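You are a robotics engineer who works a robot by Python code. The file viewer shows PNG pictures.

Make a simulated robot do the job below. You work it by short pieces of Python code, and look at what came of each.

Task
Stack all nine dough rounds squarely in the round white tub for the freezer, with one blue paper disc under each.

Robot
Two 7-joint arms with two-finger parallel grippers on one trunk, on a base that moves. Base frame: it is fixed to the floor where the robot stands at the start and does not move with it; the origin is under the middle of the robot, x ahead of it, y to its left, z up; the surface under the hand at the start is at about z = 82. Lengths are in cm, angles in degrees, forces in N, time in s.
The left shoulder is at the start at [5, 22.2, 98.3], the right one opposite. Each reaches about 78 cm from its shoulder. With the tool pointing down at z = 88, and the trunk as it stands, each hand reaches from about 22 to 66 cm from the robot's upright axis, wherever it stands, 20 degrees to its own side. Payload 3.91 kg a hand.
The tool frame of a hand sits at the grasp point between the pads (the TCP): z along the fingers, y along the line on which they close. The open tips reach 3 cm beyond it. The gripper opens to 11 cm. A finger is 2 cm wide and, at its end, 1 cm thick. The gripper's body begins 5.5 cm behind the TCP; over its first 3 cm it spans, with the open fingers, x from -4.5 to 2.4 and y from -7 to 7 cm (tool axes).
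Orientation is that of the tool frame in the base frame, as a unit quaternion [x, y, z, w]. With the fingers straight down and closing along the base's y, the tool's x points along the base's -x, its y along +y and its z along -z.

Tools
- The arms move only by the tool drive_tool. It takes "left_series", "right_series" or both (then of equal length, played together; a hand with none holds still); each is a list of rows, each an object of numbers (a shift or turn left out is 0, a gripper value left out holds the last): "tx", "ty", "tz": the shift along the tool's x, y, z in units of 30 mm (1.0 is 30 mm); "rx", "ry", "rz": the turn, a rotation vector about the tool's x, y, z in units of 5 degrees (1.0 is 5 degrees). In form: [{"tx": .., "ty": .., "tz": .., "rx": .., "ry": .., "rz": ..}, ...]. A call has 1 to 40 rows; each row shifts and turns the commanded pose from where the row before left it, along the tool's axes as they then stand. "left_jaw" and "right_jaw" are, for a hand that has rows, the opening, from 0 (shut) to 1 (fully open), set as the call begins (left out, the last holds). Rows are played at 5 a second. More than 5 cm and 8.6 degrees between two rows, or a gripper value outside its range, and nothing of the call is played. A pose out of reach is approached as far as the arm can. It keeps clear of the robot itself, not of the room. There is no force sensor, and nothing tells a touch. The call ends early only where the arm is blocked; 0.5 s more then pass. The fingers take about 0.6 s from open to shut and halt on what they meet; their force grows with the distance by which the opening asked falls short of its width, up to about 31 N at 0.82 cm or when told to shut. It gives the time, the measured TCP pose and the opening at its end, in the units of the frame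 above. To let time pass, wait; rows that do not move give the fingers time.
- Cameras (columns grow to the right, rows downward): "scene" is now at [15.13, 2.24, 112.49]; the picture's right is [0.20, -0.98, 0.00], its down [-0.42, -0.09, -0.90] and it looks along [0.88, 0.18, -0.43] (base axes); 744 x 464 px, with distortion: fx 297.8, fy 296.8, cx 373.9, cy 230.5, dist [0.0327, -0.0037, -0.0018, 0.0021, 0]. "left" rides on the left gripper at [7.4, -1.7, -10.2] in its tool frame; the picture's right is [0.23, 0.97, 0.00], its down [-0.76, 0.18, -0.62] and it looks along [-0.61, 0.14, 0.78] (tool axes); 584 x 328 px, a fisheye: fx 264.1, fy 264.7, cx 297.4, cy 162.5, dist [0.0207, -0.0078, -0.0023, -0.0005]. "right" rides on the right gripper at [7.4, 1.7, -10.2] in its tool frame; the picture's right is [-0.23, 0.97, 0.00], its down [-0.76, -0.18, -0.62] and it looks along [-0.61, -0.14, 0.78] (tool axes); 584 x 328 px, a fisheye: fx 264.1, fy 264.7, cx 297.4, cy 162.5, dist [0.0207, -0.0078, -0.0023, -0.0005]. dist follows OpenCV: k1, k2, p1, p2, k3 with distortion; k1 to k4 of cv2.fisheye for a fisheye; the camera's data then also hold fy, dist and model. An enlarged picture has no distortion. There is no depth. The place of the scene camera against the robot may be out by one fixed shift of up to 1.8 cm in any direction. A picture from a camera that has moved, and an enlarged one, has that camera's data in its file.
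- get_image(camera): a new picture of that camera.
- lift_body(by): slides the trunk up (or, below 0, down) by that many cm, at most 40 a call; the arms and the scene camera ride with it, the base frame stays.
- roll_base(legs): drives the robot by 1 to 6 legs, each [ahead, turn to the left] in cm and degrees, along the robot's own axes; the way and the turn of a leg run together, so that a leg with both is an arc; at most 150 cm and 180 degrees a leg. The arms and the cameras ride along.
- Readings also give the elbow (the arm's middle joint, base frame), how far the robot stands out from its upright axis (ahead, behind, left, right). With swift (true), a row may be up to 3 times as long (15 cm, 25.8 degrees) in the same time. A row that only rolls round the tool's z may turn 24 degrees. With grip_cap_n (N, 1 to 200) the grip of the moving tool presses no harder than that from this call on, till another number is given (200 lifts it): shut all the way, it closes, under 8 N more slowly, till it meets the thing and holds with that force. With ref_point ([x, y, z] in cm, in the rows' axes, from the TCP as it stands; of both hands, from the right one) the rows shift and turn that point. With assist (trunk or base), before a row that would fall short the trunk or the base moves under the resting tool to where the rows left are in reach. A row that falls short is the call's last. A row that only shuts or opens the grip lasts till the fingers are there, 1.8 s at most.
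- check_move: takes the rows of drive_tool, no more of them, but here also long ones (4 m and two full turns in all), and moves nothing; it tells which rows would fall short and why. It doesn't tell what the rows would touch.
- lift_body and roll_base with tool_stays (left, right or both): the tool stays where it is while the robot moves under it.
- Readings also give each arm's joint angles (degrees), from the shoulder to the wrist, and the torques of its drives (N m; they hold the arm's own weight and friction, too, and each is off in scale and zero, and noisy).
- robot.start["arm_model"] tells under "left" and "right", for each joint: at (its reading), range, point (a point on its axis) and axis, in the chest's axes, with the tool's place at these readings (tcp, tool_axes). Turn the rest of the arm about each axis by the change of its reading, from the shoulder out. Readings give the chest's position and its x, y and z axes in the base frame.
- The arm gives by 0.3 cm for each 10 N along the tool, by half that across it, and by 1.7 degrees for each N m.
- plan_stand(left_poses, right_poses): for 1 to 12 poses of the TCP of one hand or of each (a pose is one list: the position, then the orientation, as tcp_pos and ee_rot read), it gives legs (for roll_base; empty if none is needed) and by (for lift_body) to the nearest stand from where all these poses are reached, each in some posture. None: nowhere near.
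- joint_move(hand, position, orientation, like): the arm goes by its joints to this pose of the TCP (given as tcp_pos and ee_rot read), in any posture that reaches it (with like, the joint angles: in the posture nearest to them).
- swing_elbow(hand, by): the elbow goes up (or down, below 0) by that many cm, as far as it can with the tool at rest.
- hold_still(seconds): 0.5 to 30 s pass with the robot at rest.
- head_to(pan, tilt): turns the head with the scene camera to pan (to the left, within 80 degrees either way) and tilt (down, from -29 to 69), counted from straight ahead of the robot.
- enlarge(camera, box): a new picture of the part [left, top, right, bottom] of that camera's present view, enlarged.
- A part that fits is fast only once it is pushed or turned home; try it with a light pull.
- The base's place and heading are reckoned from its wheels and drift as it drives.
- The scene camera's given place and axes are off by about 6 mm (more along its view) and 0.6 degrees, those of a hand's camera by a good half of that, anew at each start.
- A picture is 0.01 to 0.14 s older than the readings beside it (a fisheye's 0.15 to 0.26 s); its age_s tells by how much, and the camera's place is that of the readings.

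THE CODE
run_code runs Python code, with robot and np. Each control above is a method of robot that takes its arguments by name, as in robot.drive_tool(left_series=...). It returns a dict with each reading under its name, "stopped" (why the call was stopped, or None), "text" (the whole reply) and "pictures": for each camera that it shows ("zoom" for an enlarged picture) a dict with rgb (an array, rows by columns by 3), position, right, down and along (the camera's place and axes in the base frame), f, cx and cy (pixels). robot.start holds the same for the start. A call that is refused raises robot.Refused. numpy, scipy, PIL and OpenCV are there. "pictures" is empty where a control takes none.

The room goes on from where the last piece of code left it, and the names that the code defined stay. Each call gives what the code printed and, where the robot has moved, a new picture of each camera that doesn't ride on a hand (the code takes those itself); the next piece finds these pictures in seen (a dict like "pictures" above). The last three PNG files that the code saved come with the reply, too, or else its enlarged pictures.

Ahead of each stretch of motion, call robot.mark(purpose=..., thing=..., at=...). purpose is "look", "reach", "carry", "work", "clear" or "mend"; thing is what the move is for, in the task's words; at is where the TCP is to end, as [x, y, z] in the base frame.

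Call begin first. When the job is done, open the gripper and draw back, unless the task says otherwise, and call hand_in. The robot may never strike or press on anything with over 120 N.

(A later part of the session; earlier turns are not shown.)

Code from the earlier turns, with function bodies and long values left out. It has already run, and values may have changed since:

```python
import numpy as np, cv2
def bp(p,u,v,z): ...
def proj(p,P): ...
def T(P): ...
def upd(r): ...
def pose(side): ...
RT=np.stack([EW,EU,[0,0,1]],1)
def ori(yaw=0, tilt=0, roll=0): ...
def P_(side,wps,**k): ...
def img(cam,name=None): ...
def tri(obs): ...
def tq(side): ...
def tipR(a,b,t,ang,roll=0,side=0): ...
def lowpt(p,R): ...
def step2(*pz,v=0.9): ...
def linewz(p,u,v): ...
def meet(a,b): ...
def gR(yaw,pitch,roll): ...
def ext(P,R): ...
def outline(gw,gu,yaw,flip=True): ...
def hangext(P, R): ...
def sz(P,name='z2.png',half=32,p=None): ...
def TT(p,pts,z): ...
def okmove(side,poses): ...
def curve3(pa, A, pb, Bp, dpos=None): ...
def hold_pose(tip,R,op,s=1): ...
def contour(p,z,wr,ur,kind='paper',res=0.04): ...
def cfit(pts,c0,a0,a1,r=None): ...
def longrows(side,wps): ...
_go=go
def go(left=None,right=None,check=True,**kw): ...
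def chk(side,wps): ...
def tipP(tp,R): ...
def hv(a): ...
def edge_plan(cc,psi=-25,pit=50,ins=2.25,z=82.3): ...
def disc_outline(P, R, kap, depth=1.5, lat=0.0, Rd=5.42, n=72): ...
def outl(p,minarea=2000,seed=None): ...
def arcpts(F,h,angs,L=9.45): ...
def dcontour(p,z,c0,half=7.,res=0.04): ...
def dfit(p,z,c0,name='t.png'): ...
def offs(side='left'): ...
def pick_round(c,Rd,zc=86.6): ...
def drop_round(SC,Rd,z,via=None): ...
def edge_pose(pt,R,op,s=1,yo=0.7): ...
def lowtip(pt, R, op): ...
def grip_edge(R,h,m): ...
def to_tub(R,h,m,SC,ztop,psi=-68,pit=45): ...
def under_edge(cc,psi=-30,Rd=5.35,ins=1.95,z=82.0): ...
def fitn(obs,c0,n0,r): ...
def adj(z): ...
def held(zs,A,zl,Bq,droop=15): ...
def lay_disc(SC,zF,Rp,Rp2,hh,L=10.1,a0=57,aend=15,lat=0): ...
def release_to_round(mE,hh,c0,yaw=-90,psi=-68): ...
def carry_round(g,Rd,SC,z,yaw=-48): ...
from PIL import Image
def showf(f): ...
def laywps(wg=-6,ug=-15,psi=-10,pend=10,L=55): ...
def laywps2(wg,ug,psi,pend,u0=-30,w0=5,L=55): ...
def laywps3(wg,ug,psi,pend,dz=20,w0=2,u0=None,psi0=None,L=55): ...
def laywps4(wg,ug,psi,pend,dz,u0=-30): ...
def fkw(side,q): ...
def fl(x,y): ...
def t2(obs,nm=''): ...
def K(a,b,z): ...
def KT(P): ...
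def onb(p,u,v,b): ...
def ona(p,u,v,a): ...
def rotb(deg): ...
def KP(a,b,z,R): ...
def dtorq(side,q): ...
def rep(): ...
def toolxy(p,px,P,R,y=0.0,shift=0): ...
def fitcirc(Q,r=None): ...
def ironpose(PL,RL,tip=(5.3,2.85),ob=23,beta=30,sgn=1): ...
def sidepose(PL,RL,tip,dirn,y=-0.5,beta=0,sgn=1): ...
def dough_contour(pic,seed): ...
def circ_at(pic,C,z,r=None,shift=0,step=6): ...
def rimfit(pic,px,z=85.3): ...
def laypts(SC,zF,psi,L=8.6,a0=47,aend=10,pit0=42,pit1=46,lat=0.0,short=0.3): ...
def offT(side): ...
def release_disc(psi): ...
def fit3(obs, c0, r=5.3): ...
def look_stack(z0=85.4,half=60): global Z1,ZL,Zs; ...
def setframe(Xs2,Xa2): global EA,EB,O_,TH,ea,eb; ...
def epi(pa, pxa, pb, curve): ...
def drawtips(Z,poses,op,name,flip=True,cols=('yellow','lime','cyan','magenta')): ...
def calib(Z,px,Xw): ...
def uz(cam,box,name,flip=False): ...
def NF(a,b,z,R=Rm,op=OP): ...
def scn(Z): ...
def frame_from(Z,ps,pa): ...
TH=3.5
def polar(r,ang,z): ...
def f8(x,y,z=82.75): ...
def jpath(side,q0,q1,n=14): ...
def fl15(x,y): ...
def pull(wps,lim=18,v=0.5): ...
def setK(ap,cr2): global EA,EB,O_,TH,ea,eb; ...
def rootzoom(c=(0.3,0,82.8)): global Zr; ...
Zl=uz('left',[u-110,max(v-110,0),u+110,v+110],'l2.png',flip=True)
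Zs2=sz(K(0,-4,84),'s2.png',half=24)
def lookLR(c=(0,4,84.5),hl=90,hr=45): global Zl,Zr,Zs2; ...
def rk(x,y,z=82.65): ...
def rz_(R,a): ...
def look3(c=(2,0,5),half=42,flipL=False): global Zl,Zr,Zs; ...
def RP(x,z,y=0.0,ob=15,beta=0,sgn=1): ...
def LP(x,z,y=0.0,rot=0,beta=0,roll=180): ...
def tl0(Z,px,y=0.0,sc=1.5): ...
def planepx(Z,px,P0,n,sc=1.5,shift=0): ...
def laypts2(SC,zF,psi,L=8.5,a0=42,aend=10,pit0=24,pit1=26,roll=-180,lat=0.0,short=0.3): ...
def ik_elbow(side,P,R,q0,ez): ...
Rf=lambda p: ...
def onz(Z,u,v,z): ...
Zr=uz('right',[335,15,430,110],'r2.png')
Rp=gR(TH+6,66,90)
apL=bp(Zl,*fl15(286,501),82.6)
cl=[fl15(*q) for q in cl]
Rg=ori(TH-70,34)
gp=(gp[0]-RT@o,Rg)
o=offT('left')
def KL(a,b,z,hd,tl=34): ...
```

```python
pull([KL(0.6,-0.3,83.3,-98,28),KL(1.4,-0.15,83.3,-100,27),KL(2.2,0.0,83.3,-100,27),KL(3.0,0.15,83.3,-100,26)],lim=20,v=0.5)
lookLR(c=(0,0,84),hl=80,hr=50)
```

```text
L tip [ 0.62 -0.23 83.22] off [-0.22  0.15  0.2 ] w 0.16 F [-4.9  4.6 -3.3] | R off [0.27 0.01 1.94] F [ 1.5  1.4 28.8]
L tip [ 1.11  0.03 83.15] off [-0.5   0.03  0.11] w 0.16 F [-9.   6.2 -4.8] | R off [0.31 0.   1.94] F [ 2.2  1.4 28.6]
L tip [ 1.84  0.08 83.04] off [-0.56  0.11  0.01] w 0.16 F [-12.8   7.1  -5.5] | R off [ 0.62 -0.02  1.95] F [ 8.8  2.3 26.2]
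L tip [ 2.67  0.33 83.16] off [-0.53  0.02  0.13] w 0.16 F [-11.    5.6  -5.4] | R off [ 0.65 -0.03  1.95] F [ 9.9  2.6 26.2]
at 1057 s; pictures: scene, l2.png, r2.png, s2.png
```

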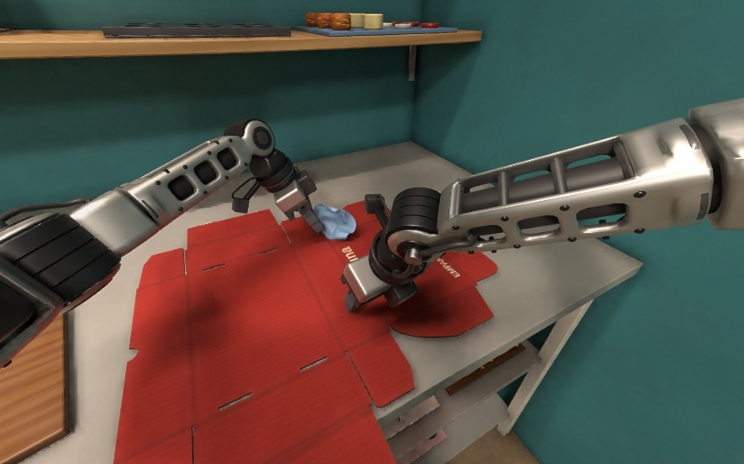

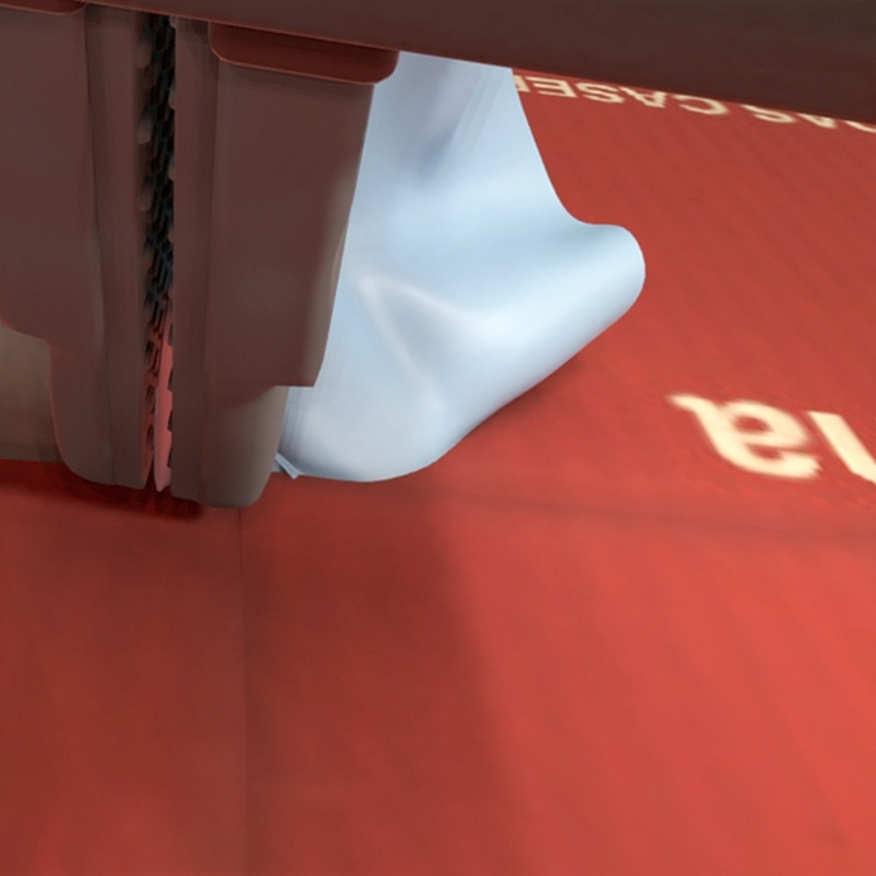

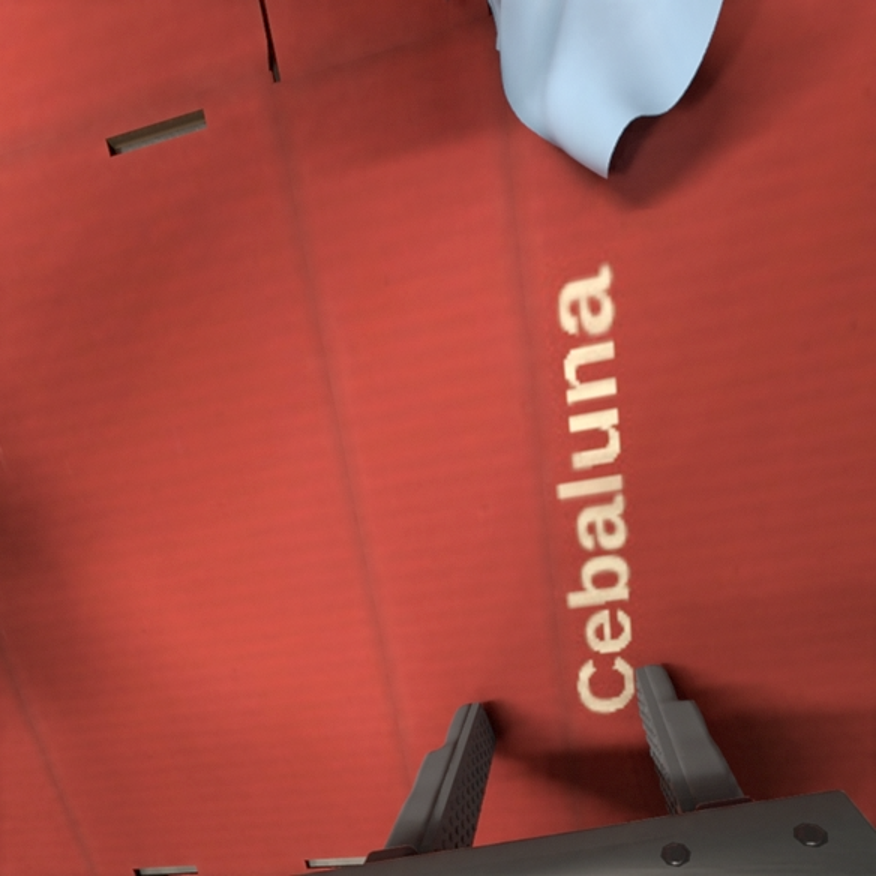

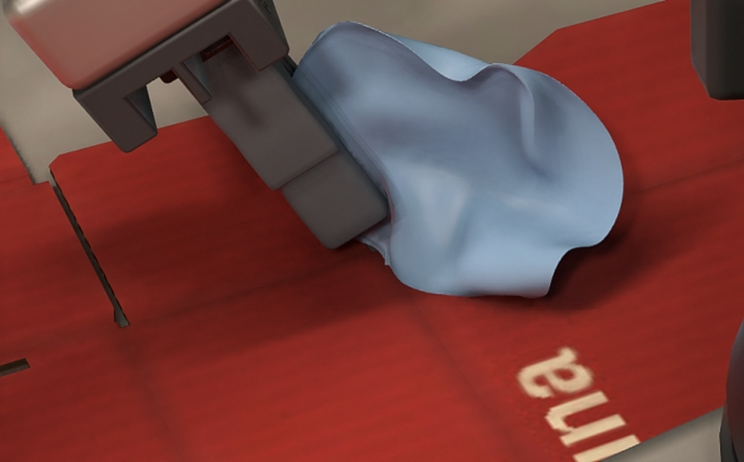

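```python
s2=rk(277,80,82.6); print('slit2',s2,'hinge',rk(512,200,82.6),rk(560,700,82.6),'pinch',rk(499,50,82.7),KT(bp(Zl,*fl15(296,476),82.7)).round(2))
db=float(np.clip(s2[1]+7.0,-1,1)); print(db)
pull([KL(3.7,0.3+db,83.3,-100,26),KL(4.4,0.55+db,83.3,-100,26),KL(5.2,0.9+db,83.35,-100,26)],lim=20,v=0.5)
lookLR(c=(1,0.5,84),hl=80,hr=50)
```

```text
slit2 [ 1.18 -6.42 82.6 ] hinge [-3.1   0.26 82.6 ] [-18.32  -0.18  82.6 ] pinch [ 0.12  0.41 82.7 ] [ 0.97  0.18 82.7 ]
0.5800000000000001
L tip [ 3.17  0.89 83.06] off [-0.7   0.16  0.04] w 0.16 F [-18.5   9.2  -5.5] | R off [ 0.67 -0.15  1.97] F [14.9  1.1 25.5]
limit
at 1062 s; pictures: scene, l2.png, r2.png, s2.png
```

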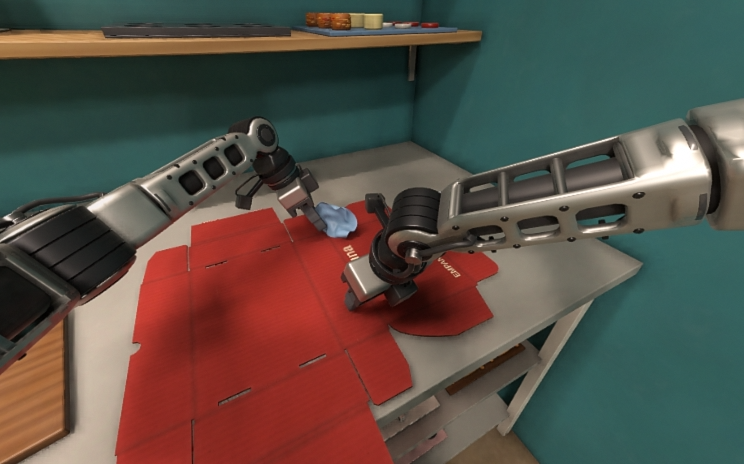

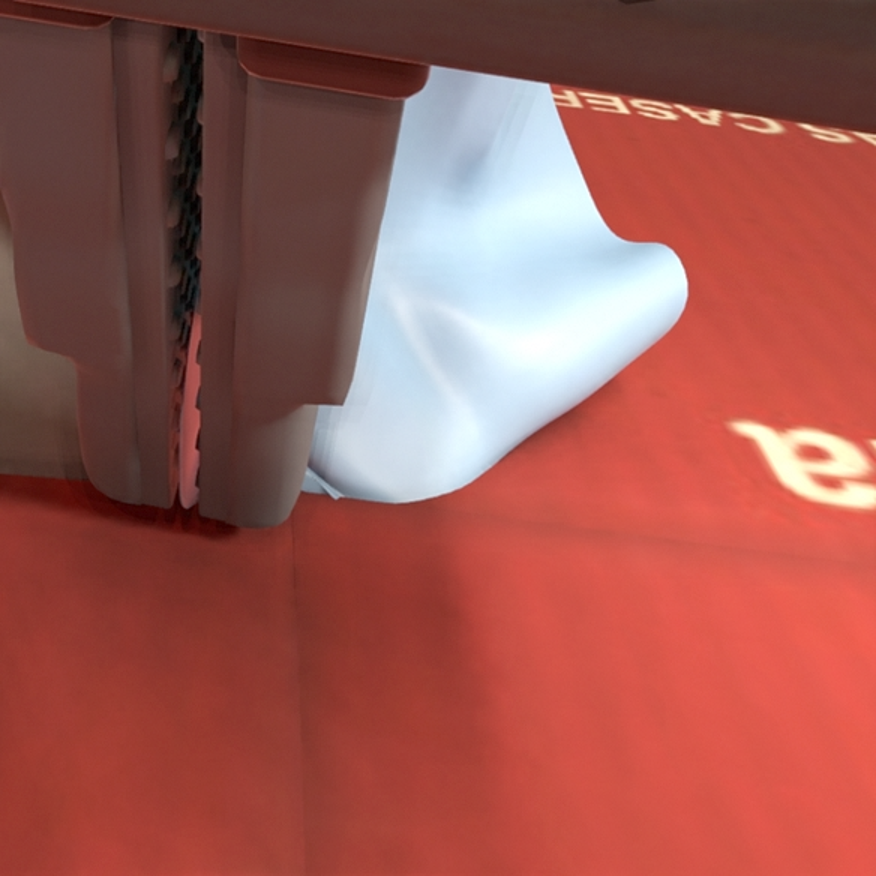

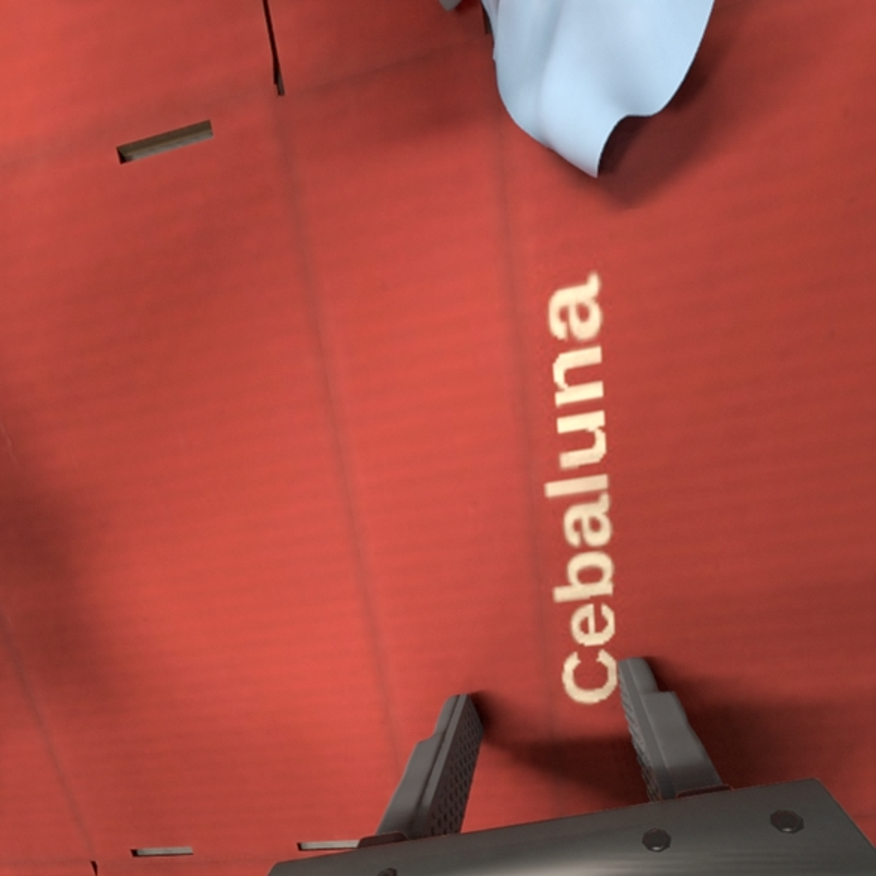

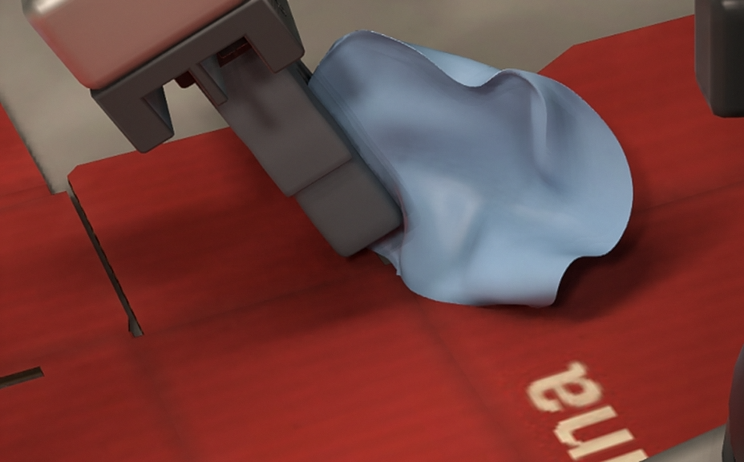

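```python
X=bp(Zl,*fl15(340,497),82.7); print(KT(X))
pL=img('left'); u,v=proj(pL,X)[0]; Zl1=uz('left',[u-30,v-30,u+30,v+30],'l2.png',flip=True); Image.open('l2.png').resize((876,876),Image.BICUBIC).save('l2.png')
Zs1=sz(X,'s2.png',half=14); Image.open('s2.png').resize((1116,693),Image.BICUBIC).save('s2.png')
pR=img('right'); u,v=proj(pR,X)[0]; print(u,v); Zr1=uz('right',[u-28,0,u+28,40],'r2.png'); im=Image.open('r2.png'); im.resize((im.width*3//2,im.height*3//2),Image.BICUBIC).save('r2.png')
print('left flap crease x hinge',KT(bp(Zl,*fl15(294,505),82.6)),KT(bp(Zl,*fl15(303,850),82.6)),'hinge',KT(bp(Zl,*fl15(480,520),82.6)),KT(bp(Zl,*fl15(860,560),82.6)),'flap edge',KT(bp(Zl,*fl15(5,474),82.6)),KT(bp(Zl,*fl15(78,479),82.6)))
```

```text
[ 1.45  0.48 82.7 ]
268.9211561395886 -129.22722893067953
left flap crease x hinge [ 1.97  0.38 82.6 ] [ 2.18 -4.17 82.6 ] hinge [-0.22  0.45 82.6 ] [-4.75  0.43 82.6 ] flap edge [ 5.3  0.4 82.6] [ 4.47  0.45 82.6 ]
at 1062 s; pictures: l2.png, s2.png, r2.png
```

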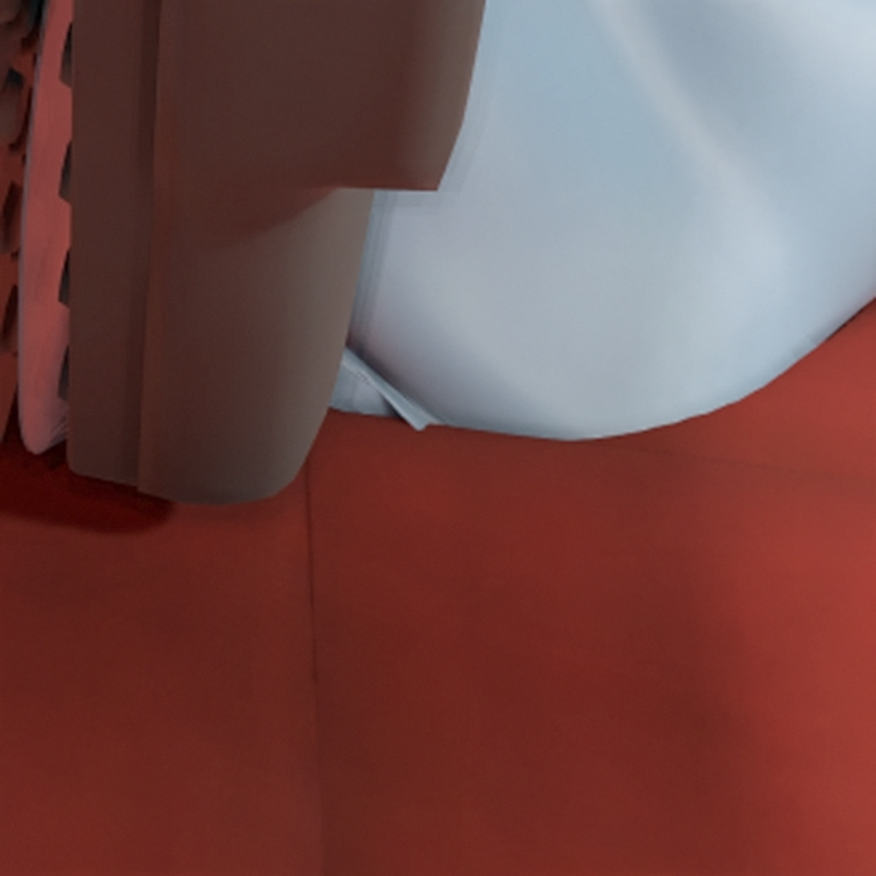

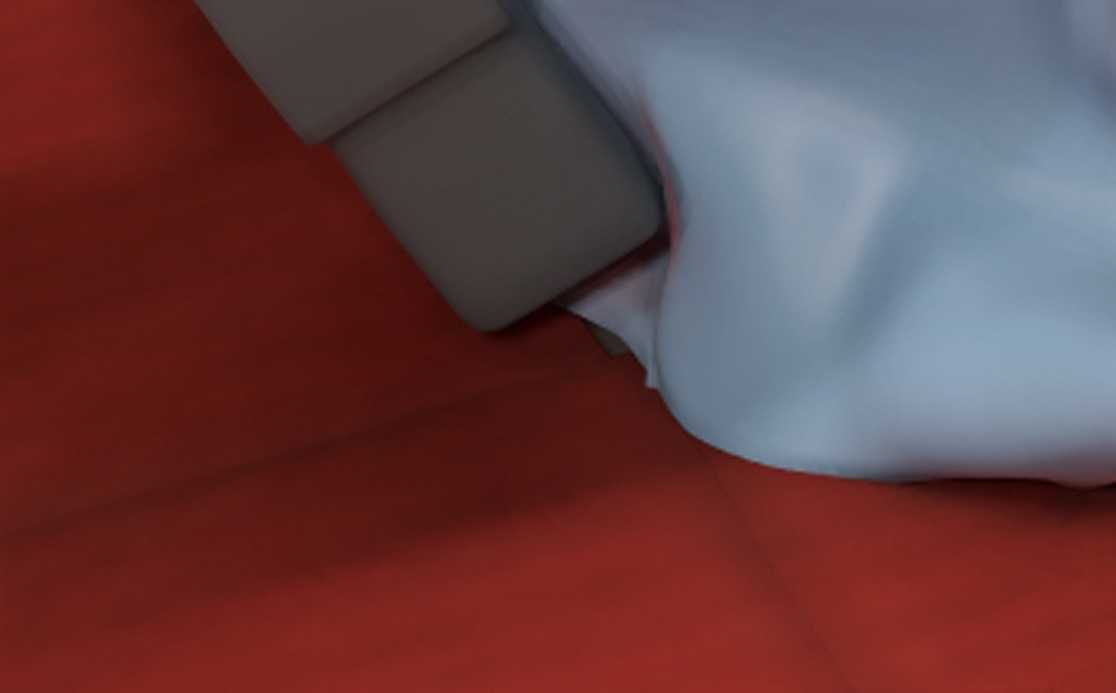

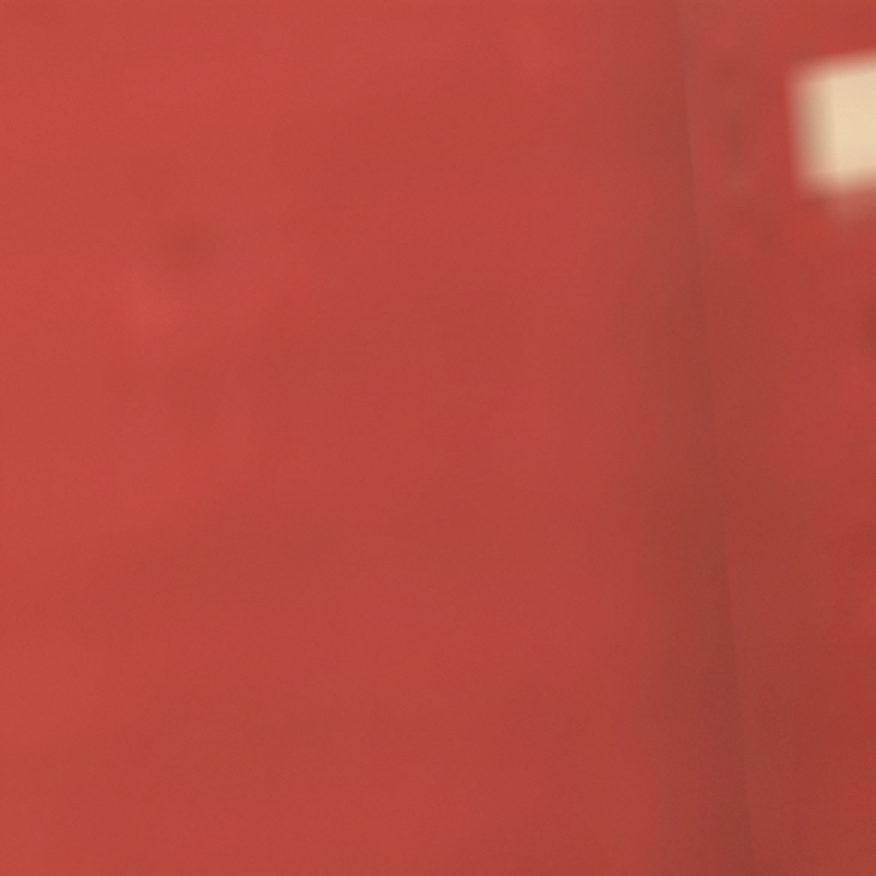

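```python
_go(left=P_('left',[KL(2.3,0.9,83.4,-100,26)],v=0.6),quiet=True); rep()
_go(right=P_('right',[KP(-19,0,80.1,Rp)],v=1.0),quiet=True)
pull([KL(2.3,1.9,83.4,-100,26),KL(3.0,2.2,83.4,-100,26),KL(3.6,2.2,83.4,-100,26),KL(4.2,2.1,83.4,-100,26)],lim=22,v=0.6)
def look9(c=(1.4,0.5,82.9)):
    global Zl1,Zs1
    X=K(*c); pL=img('left'); u,v=proj(pL,X)[0]; Zl1=uz('left',[u-45,v-45,u+45,v+45],'l2.png',flip=True); Image.open('l2.png').resize((876,876),Image.BICUBIC).save('l2.png')
    Zs1=sz(X,'s2.png',half=22); Image.open('s2.png').resize((1116,693),Image.BICUBIC).save('s2.png')
look9()
```

```text
L tip [ 2.66  1.01 83.4 ] off [0.1  0.12 0.27] w 0.15 F [ 2.3  3.5 -4.1] | R off [ 0.68 -0.14  1.97] F [12.5  0.6 26.3]
L tip [ 2.43  1.68 83.23] off [-0.13  0.41  0.11] w 0.15 F [-0.5 11.3 -6.2] | R off [ 0.64 -0.2   2.56] F [13.9  1.2 33.6]
L tip [ 2.67  2.   83.05] off [-0.53  0.37 -0.07] w 0.16 F [-9.  11.9 -7.2] | R off [ 0.61 -0.16  2.51] F [12.5 -0.  34.5]
L tip [ 3.04  2.04 83.08] off [-0.74  0.32 -0.04] w 0.16 F [-15.9  13.4  -6.6] | R off [ 0.62 -0.17  2.51] F [14.5 -0.2 33.2]
L tip [ 3.39  1.97 82.98] off [-0.97  0.27 -0.14] w 0.16 F [-19.8  10.9  -8.1] | R off [ 0.82 -0.22  2.57] F [16.  -0.5 32.7]
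limit
at 1068 s; pictures: scene, l2.png, s2.png
```

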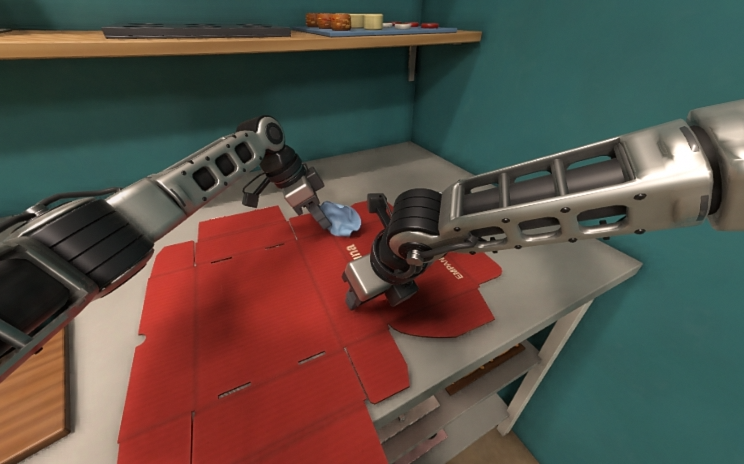

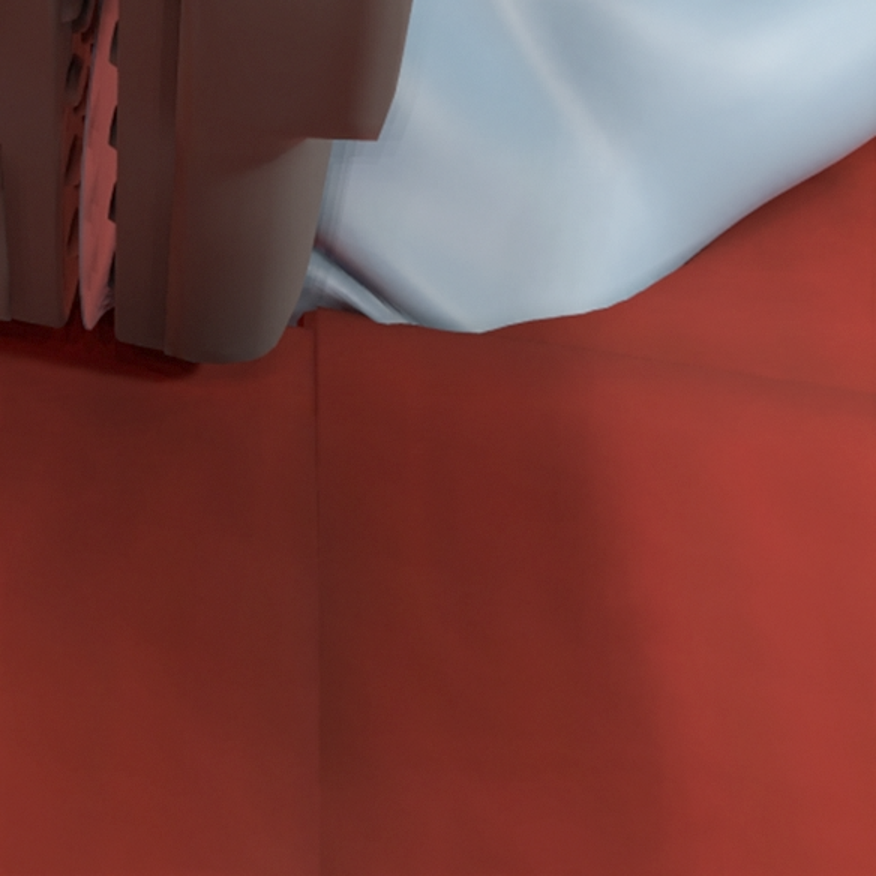

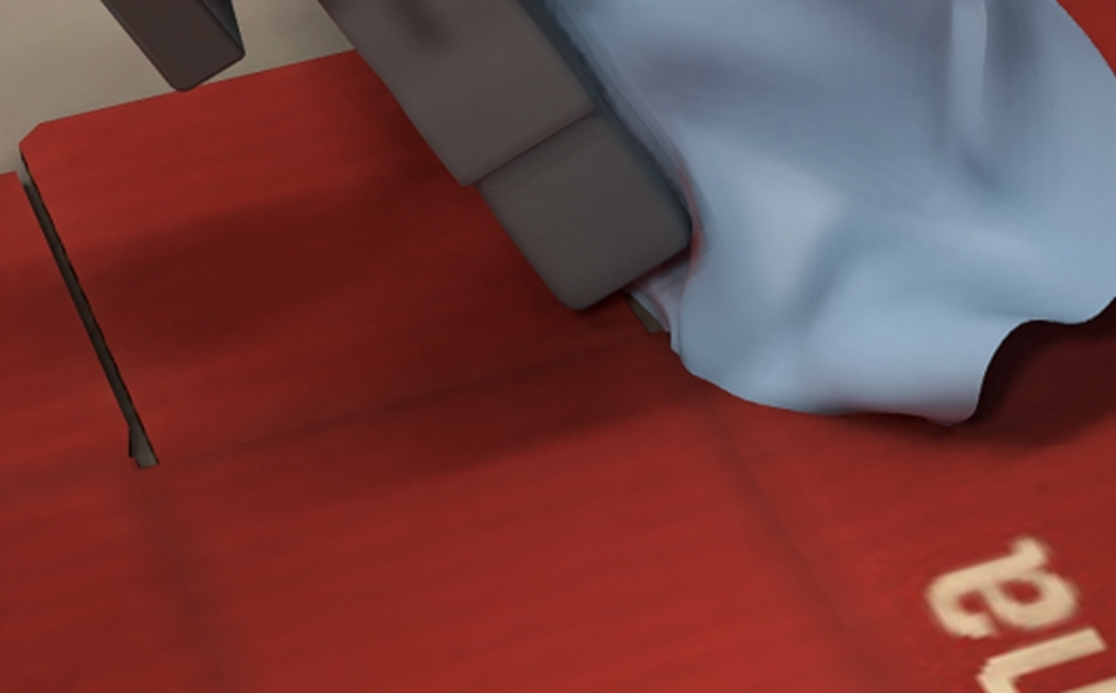

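```python
c1=KT(bp(Zl1,*fl15(318,310),82.6)); c2=KT(bp(Zl1,*fl15(322,860),82.6)); h1=KT(bp(Zl1,*fl15(860,400),82.6)); print(c1,c2,h1,'pinch',KT(bp(Zl1,*fl15(385,322),82.6)),KT(bp(Zl1,*fl15(480,331),82.6)))
_go(left=P_('left',[KL(2.6,1.7,83.5,-100,26)],v=0.7),quiet=True); rep()
pull([KL(2.6,0.6,83.6,-100,26),KL(2.8,-0.1,83.6,-100,26),KL(3.4,-0.3,83.6,-100,26)],lim=20,v=0.6)
look9((1.6,1.0,82.9))
```

```text
[ 1.84  1.7  82.6 ] [ 2.13 -2.49 82.6 ] [-1.61  1.36 82.6 ] pinch [ 1.41  1.65 82.6 ] [ 0.79  1.66 82.6 ]
L tip [ 2.75  1.97 83.48] off [-0.1  -0.04  0.25] w 0.15 F [ 2.1  2.4 -5.6] | R off [ 0.84 -0.22  2.57] F [13.1 -0.8 34.5]
L tip [ 2.63  0.96 83.64] off [-0.22 -0.11  0.3 ] w 0.15 F [ 0.2  0.4 -3.8] | R off [ 0.85 -0.15  2.61] F [15.1  0.8 34.1]
L tip [ 2.85  0.22 83.72] off [-0.19 -0.09  0.39] w 0.15 F [-0.5 -0.7 -4.7] | R off [ 0.73 -0.16  2.53] F [13.8  1.9 34.6]
L tip [ 3.44 -0.07 83.48] off [-0.19 -0.    0.15] w 0.15 F [-2.9  0.2 -4.5] | R off [ 0.76 -0.06  2.57] F [13.5  3.  34.9]
at 1077 s; pictures: scene, l2.png, s2.png
```

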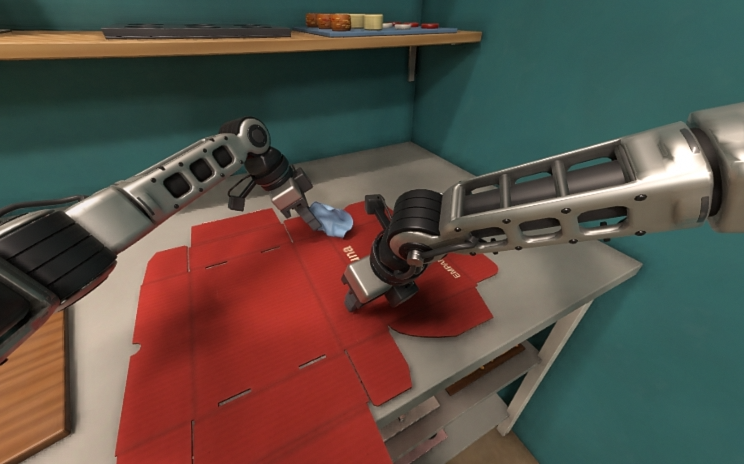

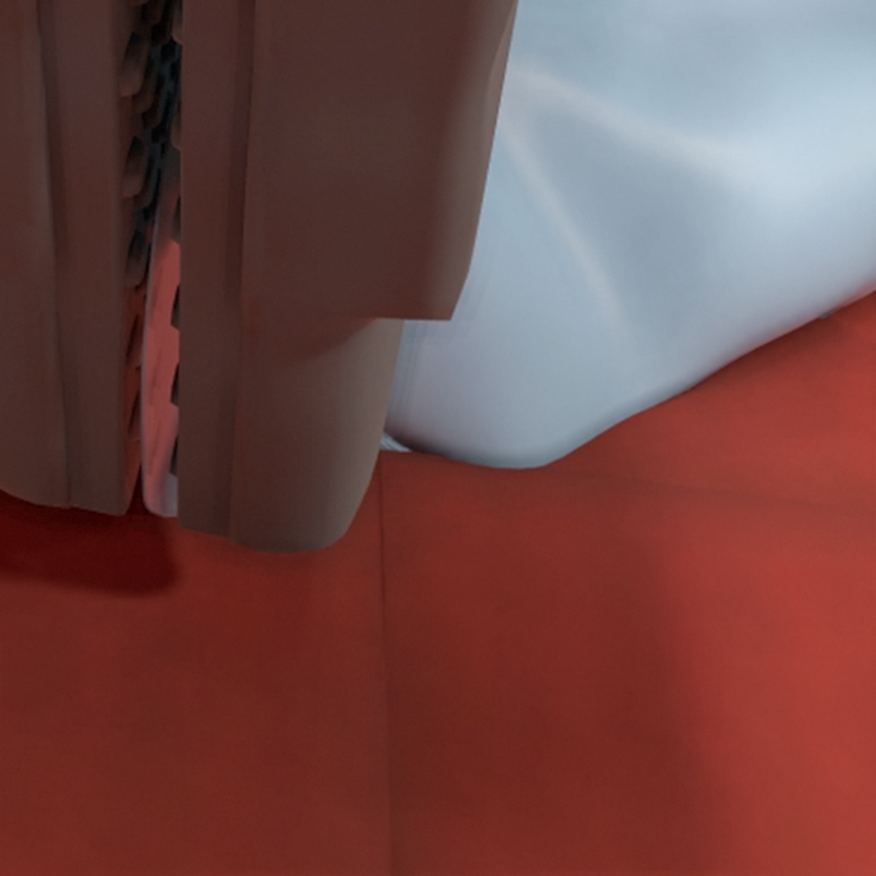

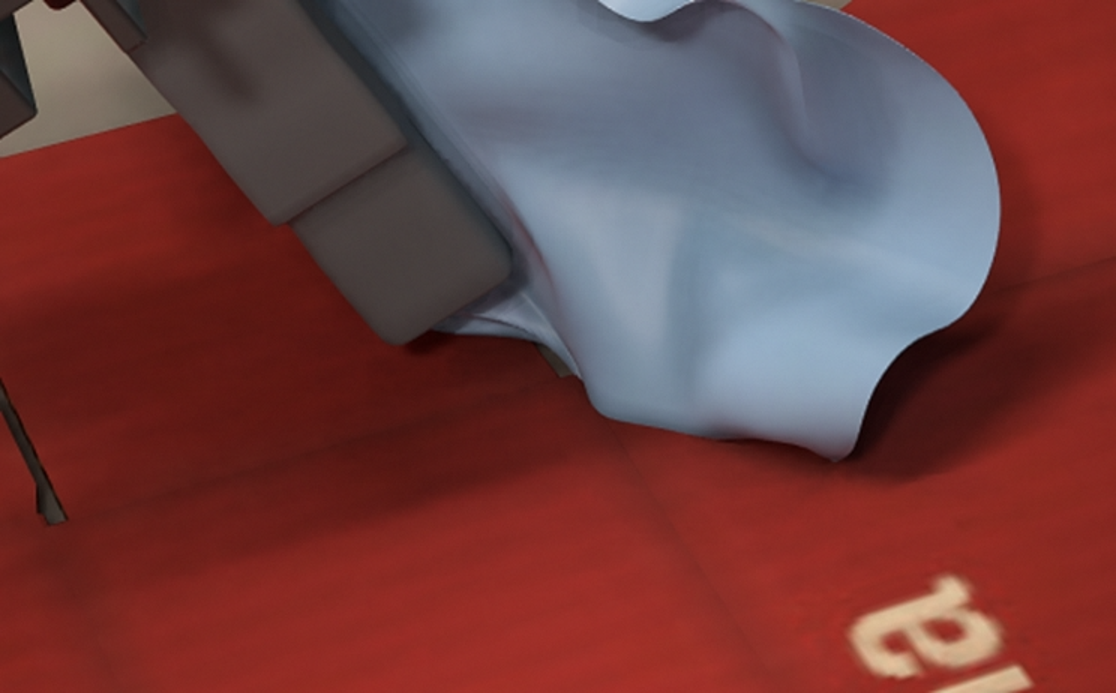

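```python
c1=KT(bp(Zl1,*fl15(380,452),82.6)); print(c1)
pull([KL(4.0,-0.1,83.6,-100,26),KL(4.6,0.1,83.6,-100,26),KL(5.2,0.4,83.6,-100,26),KL(5.9,0.7,83.6,-100,26)],lim=22,v=0.6)
look9((1.9,0.8,82.9))
```

```text
[ 1.88  0.9  82.6 ]
L tip [ 3.83  0.09 83.52] off [-0.38  0.02  0.19] w 0.15 F [-5.8  1.9 -6.8] | R off [ 0.76 -0.05  2.59] F [13.2  3.1 34.7]
L tip [ 4.57  0.21 83.5 ] off [-0.27  0.11  0.17] w 0.15 F [-3.4  1.9 -5.3] | R off [0.67 0.   2.61] F [13.1  3.2 34. ]
L tip [ 5.17  0.82 83.54] off [-0.23 -0.2   0.21] w 0.16 F [-6.8  2.2 -6.9] | R off [0.67 0.   2.61] F [12.7  3.3 34.6]
L tip [ 5.89  1.12 83.5 ] off [-0.21 -0.21  0.17] w 0.16 F [-6.6  2.  -7.8] | R off [0.63 0.01 2.61] F [12.9  3.3 33.9]
at 1080 s; pictures: scene, l2.png, s2.png
```

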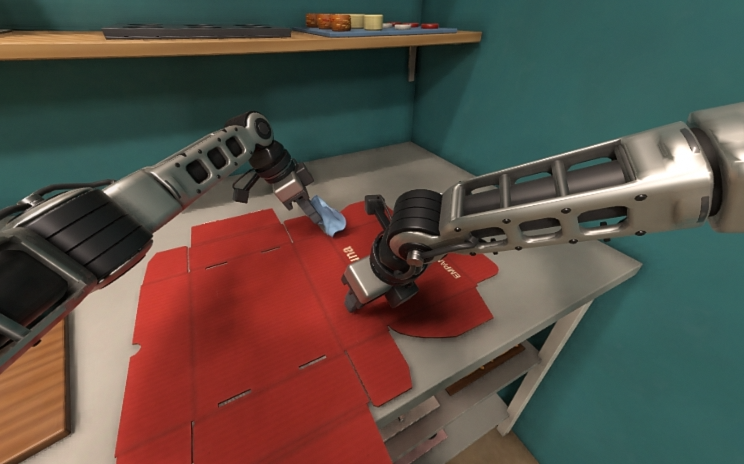

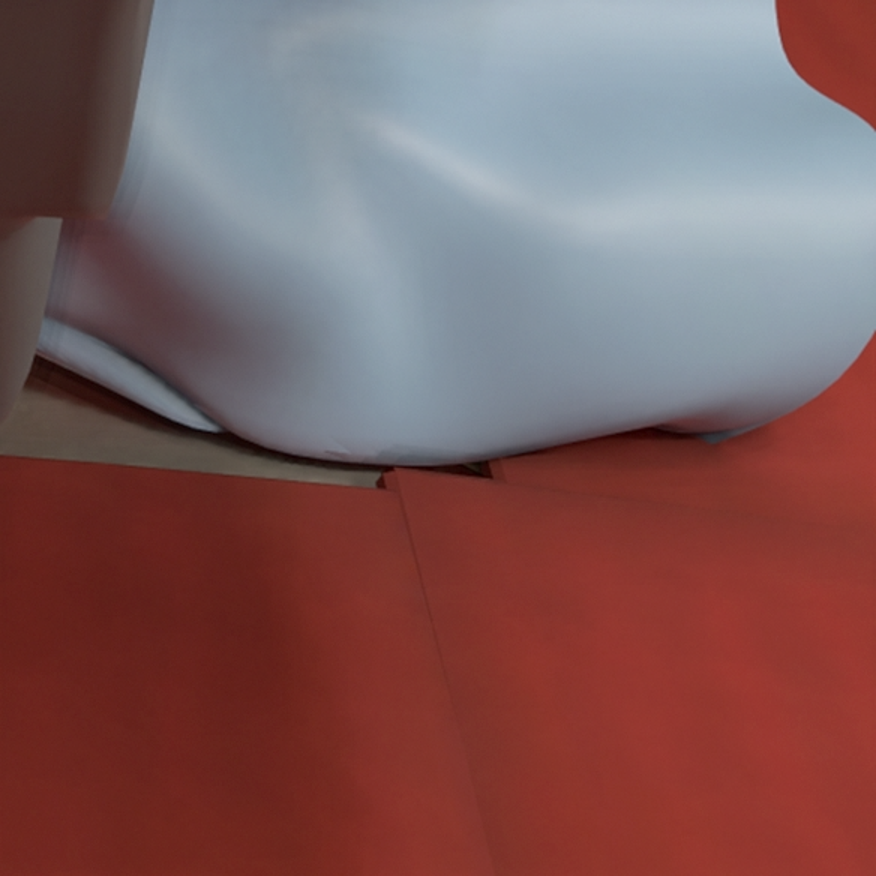

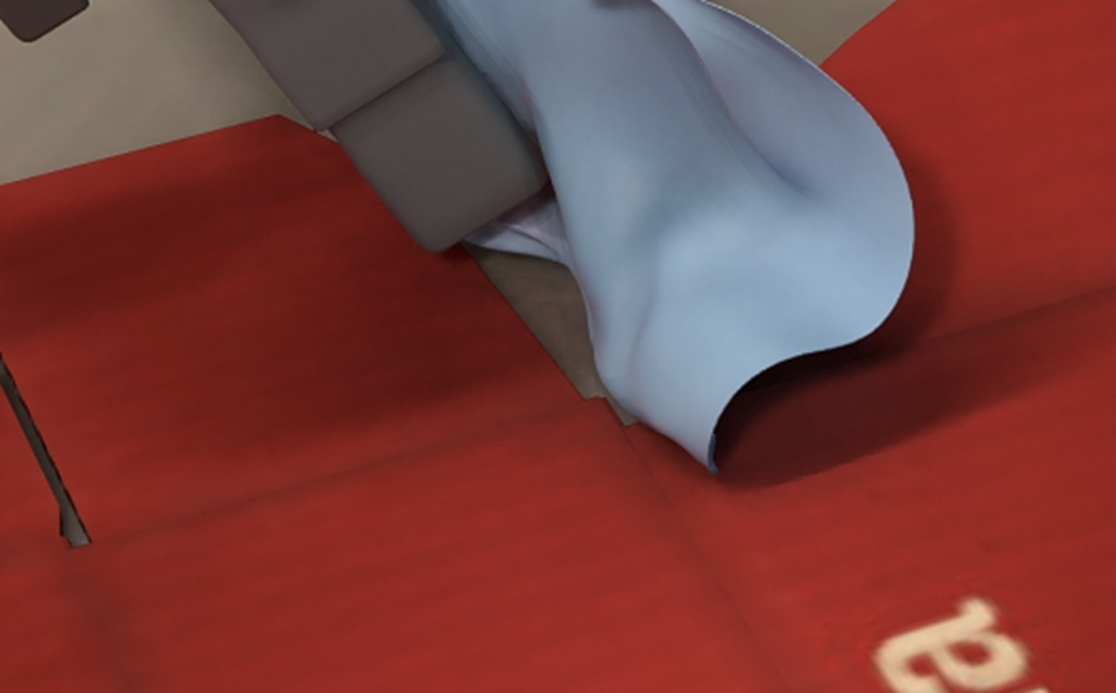

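```python
pull([KL(6.3,0.3,84.5,-100,27),KL(6.2,-0.3,86.0,-100,28)],lim=16,v=0.8)
look9((2.5,1.5,84))
```

```text
L tip [ 5.99  0.77 84.18] off [-0.5  -0.28 -0.05] w 0.16 F [-11.2   1.6 -10.7] | R off [0.63 0.01 2.62] F [12.1  3.5 34.8]
L tip [ 6.11 -0.01 85.43] off [-0.3  -0.1  -0.28] w 0.16 F [ -7.4   0.5 -13.8] | R off [0.67 0.05 2.63] F [11.   4.  36.3]
at 1082 s; pictures: scene, l2.png, s2.png
```

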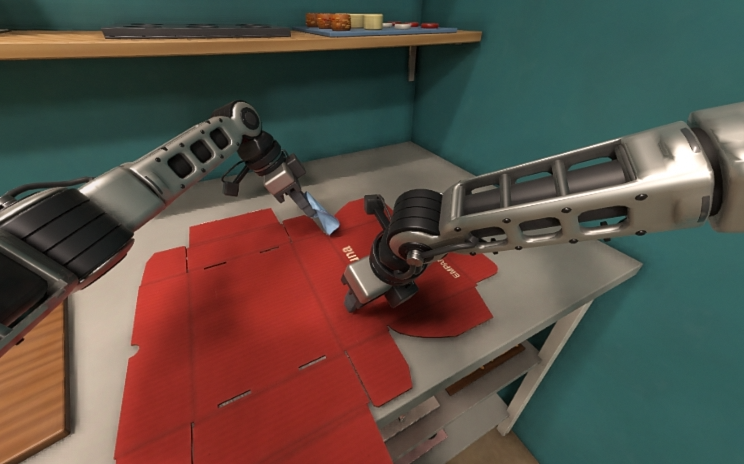

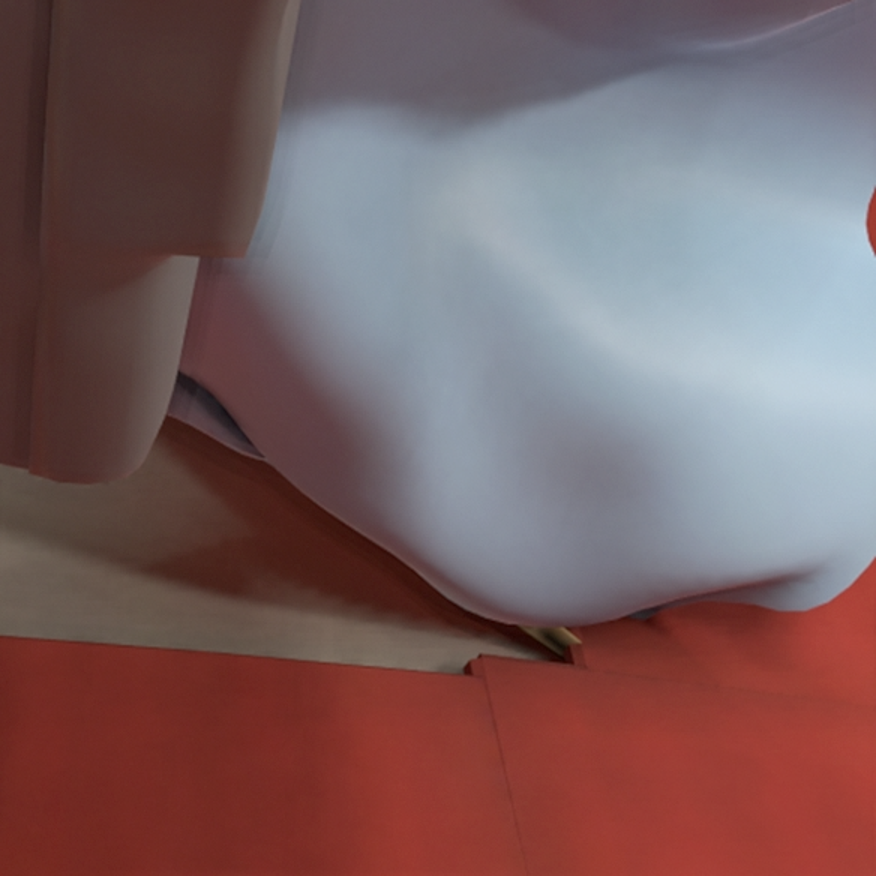

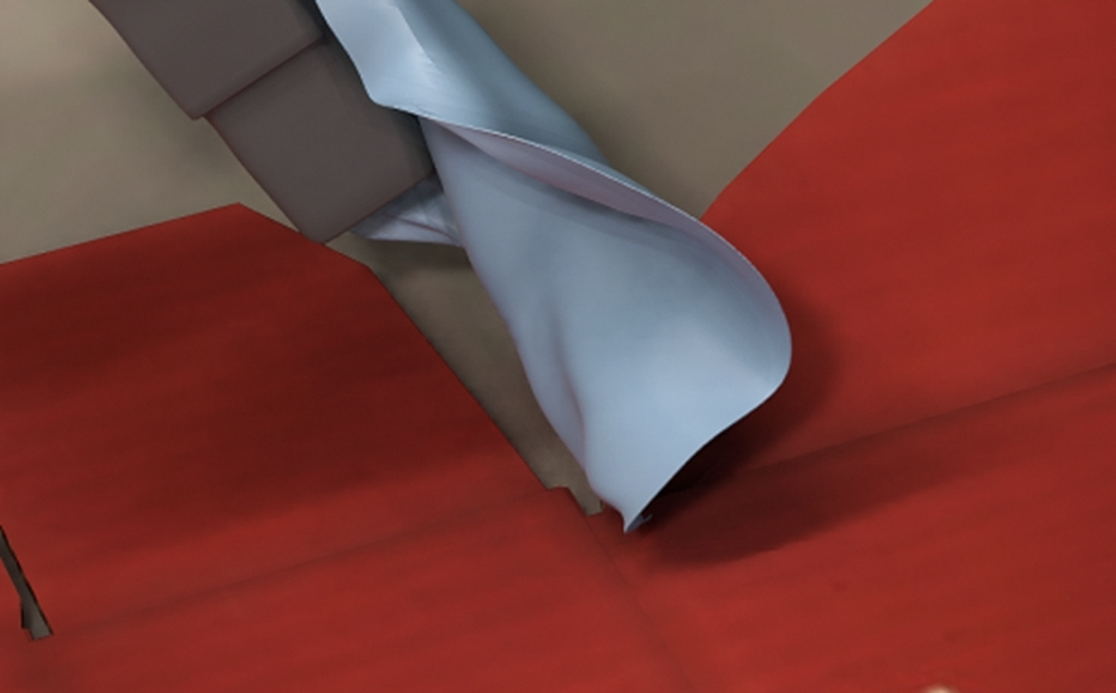

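```python
cp=KT(bp(Zl1,*fl15(640,614),82.75)); apx=KT(bp(Zl1,*fl15(587,668),82.65)); print('caught',cp,'apex',apx)
X,e=tri([(Zl1,*fl15(640,614)),(dict(Zs1,position=np.array(Zs1['position'])+RT@np.array([0,0.25,0])),648/1.5,518/1.5)]); print(KT(X),e)
tp=KT(pose('left')[0]+3*pose('left')[1][:,2]); print('dist',np.linalg.norm(tp-cp))
_go(left=P_('left',[KL(5.2,-0.4,84.2,-98,28),KL(4.0,-1.7,83.6,-92,30),KL(2.7,-2.5,83.45,-88,32)],v=0.9,blend=0.6),quiet=True); rep()
look9((1.6,1.0,83.3))
```

```text
caught [ 0.61  1.   82.75] apex [ 1.1   0.48 82.65]
[ 0.44  1.4  82.43] [[-0.1, -0.0], [-0.1, -0.1]]
dist 6.202180569166075
L tip [ 2.84 -2.22 83.54] off [-0.1  -0.03  0.35] w 0.15 F [ 1.7 -1.2 -1.6] | R off [0.67 0.05 2.61] F [13.1  3.7 34.2]
at 1085 s; pictures: scene, l2.png, s2.png
```

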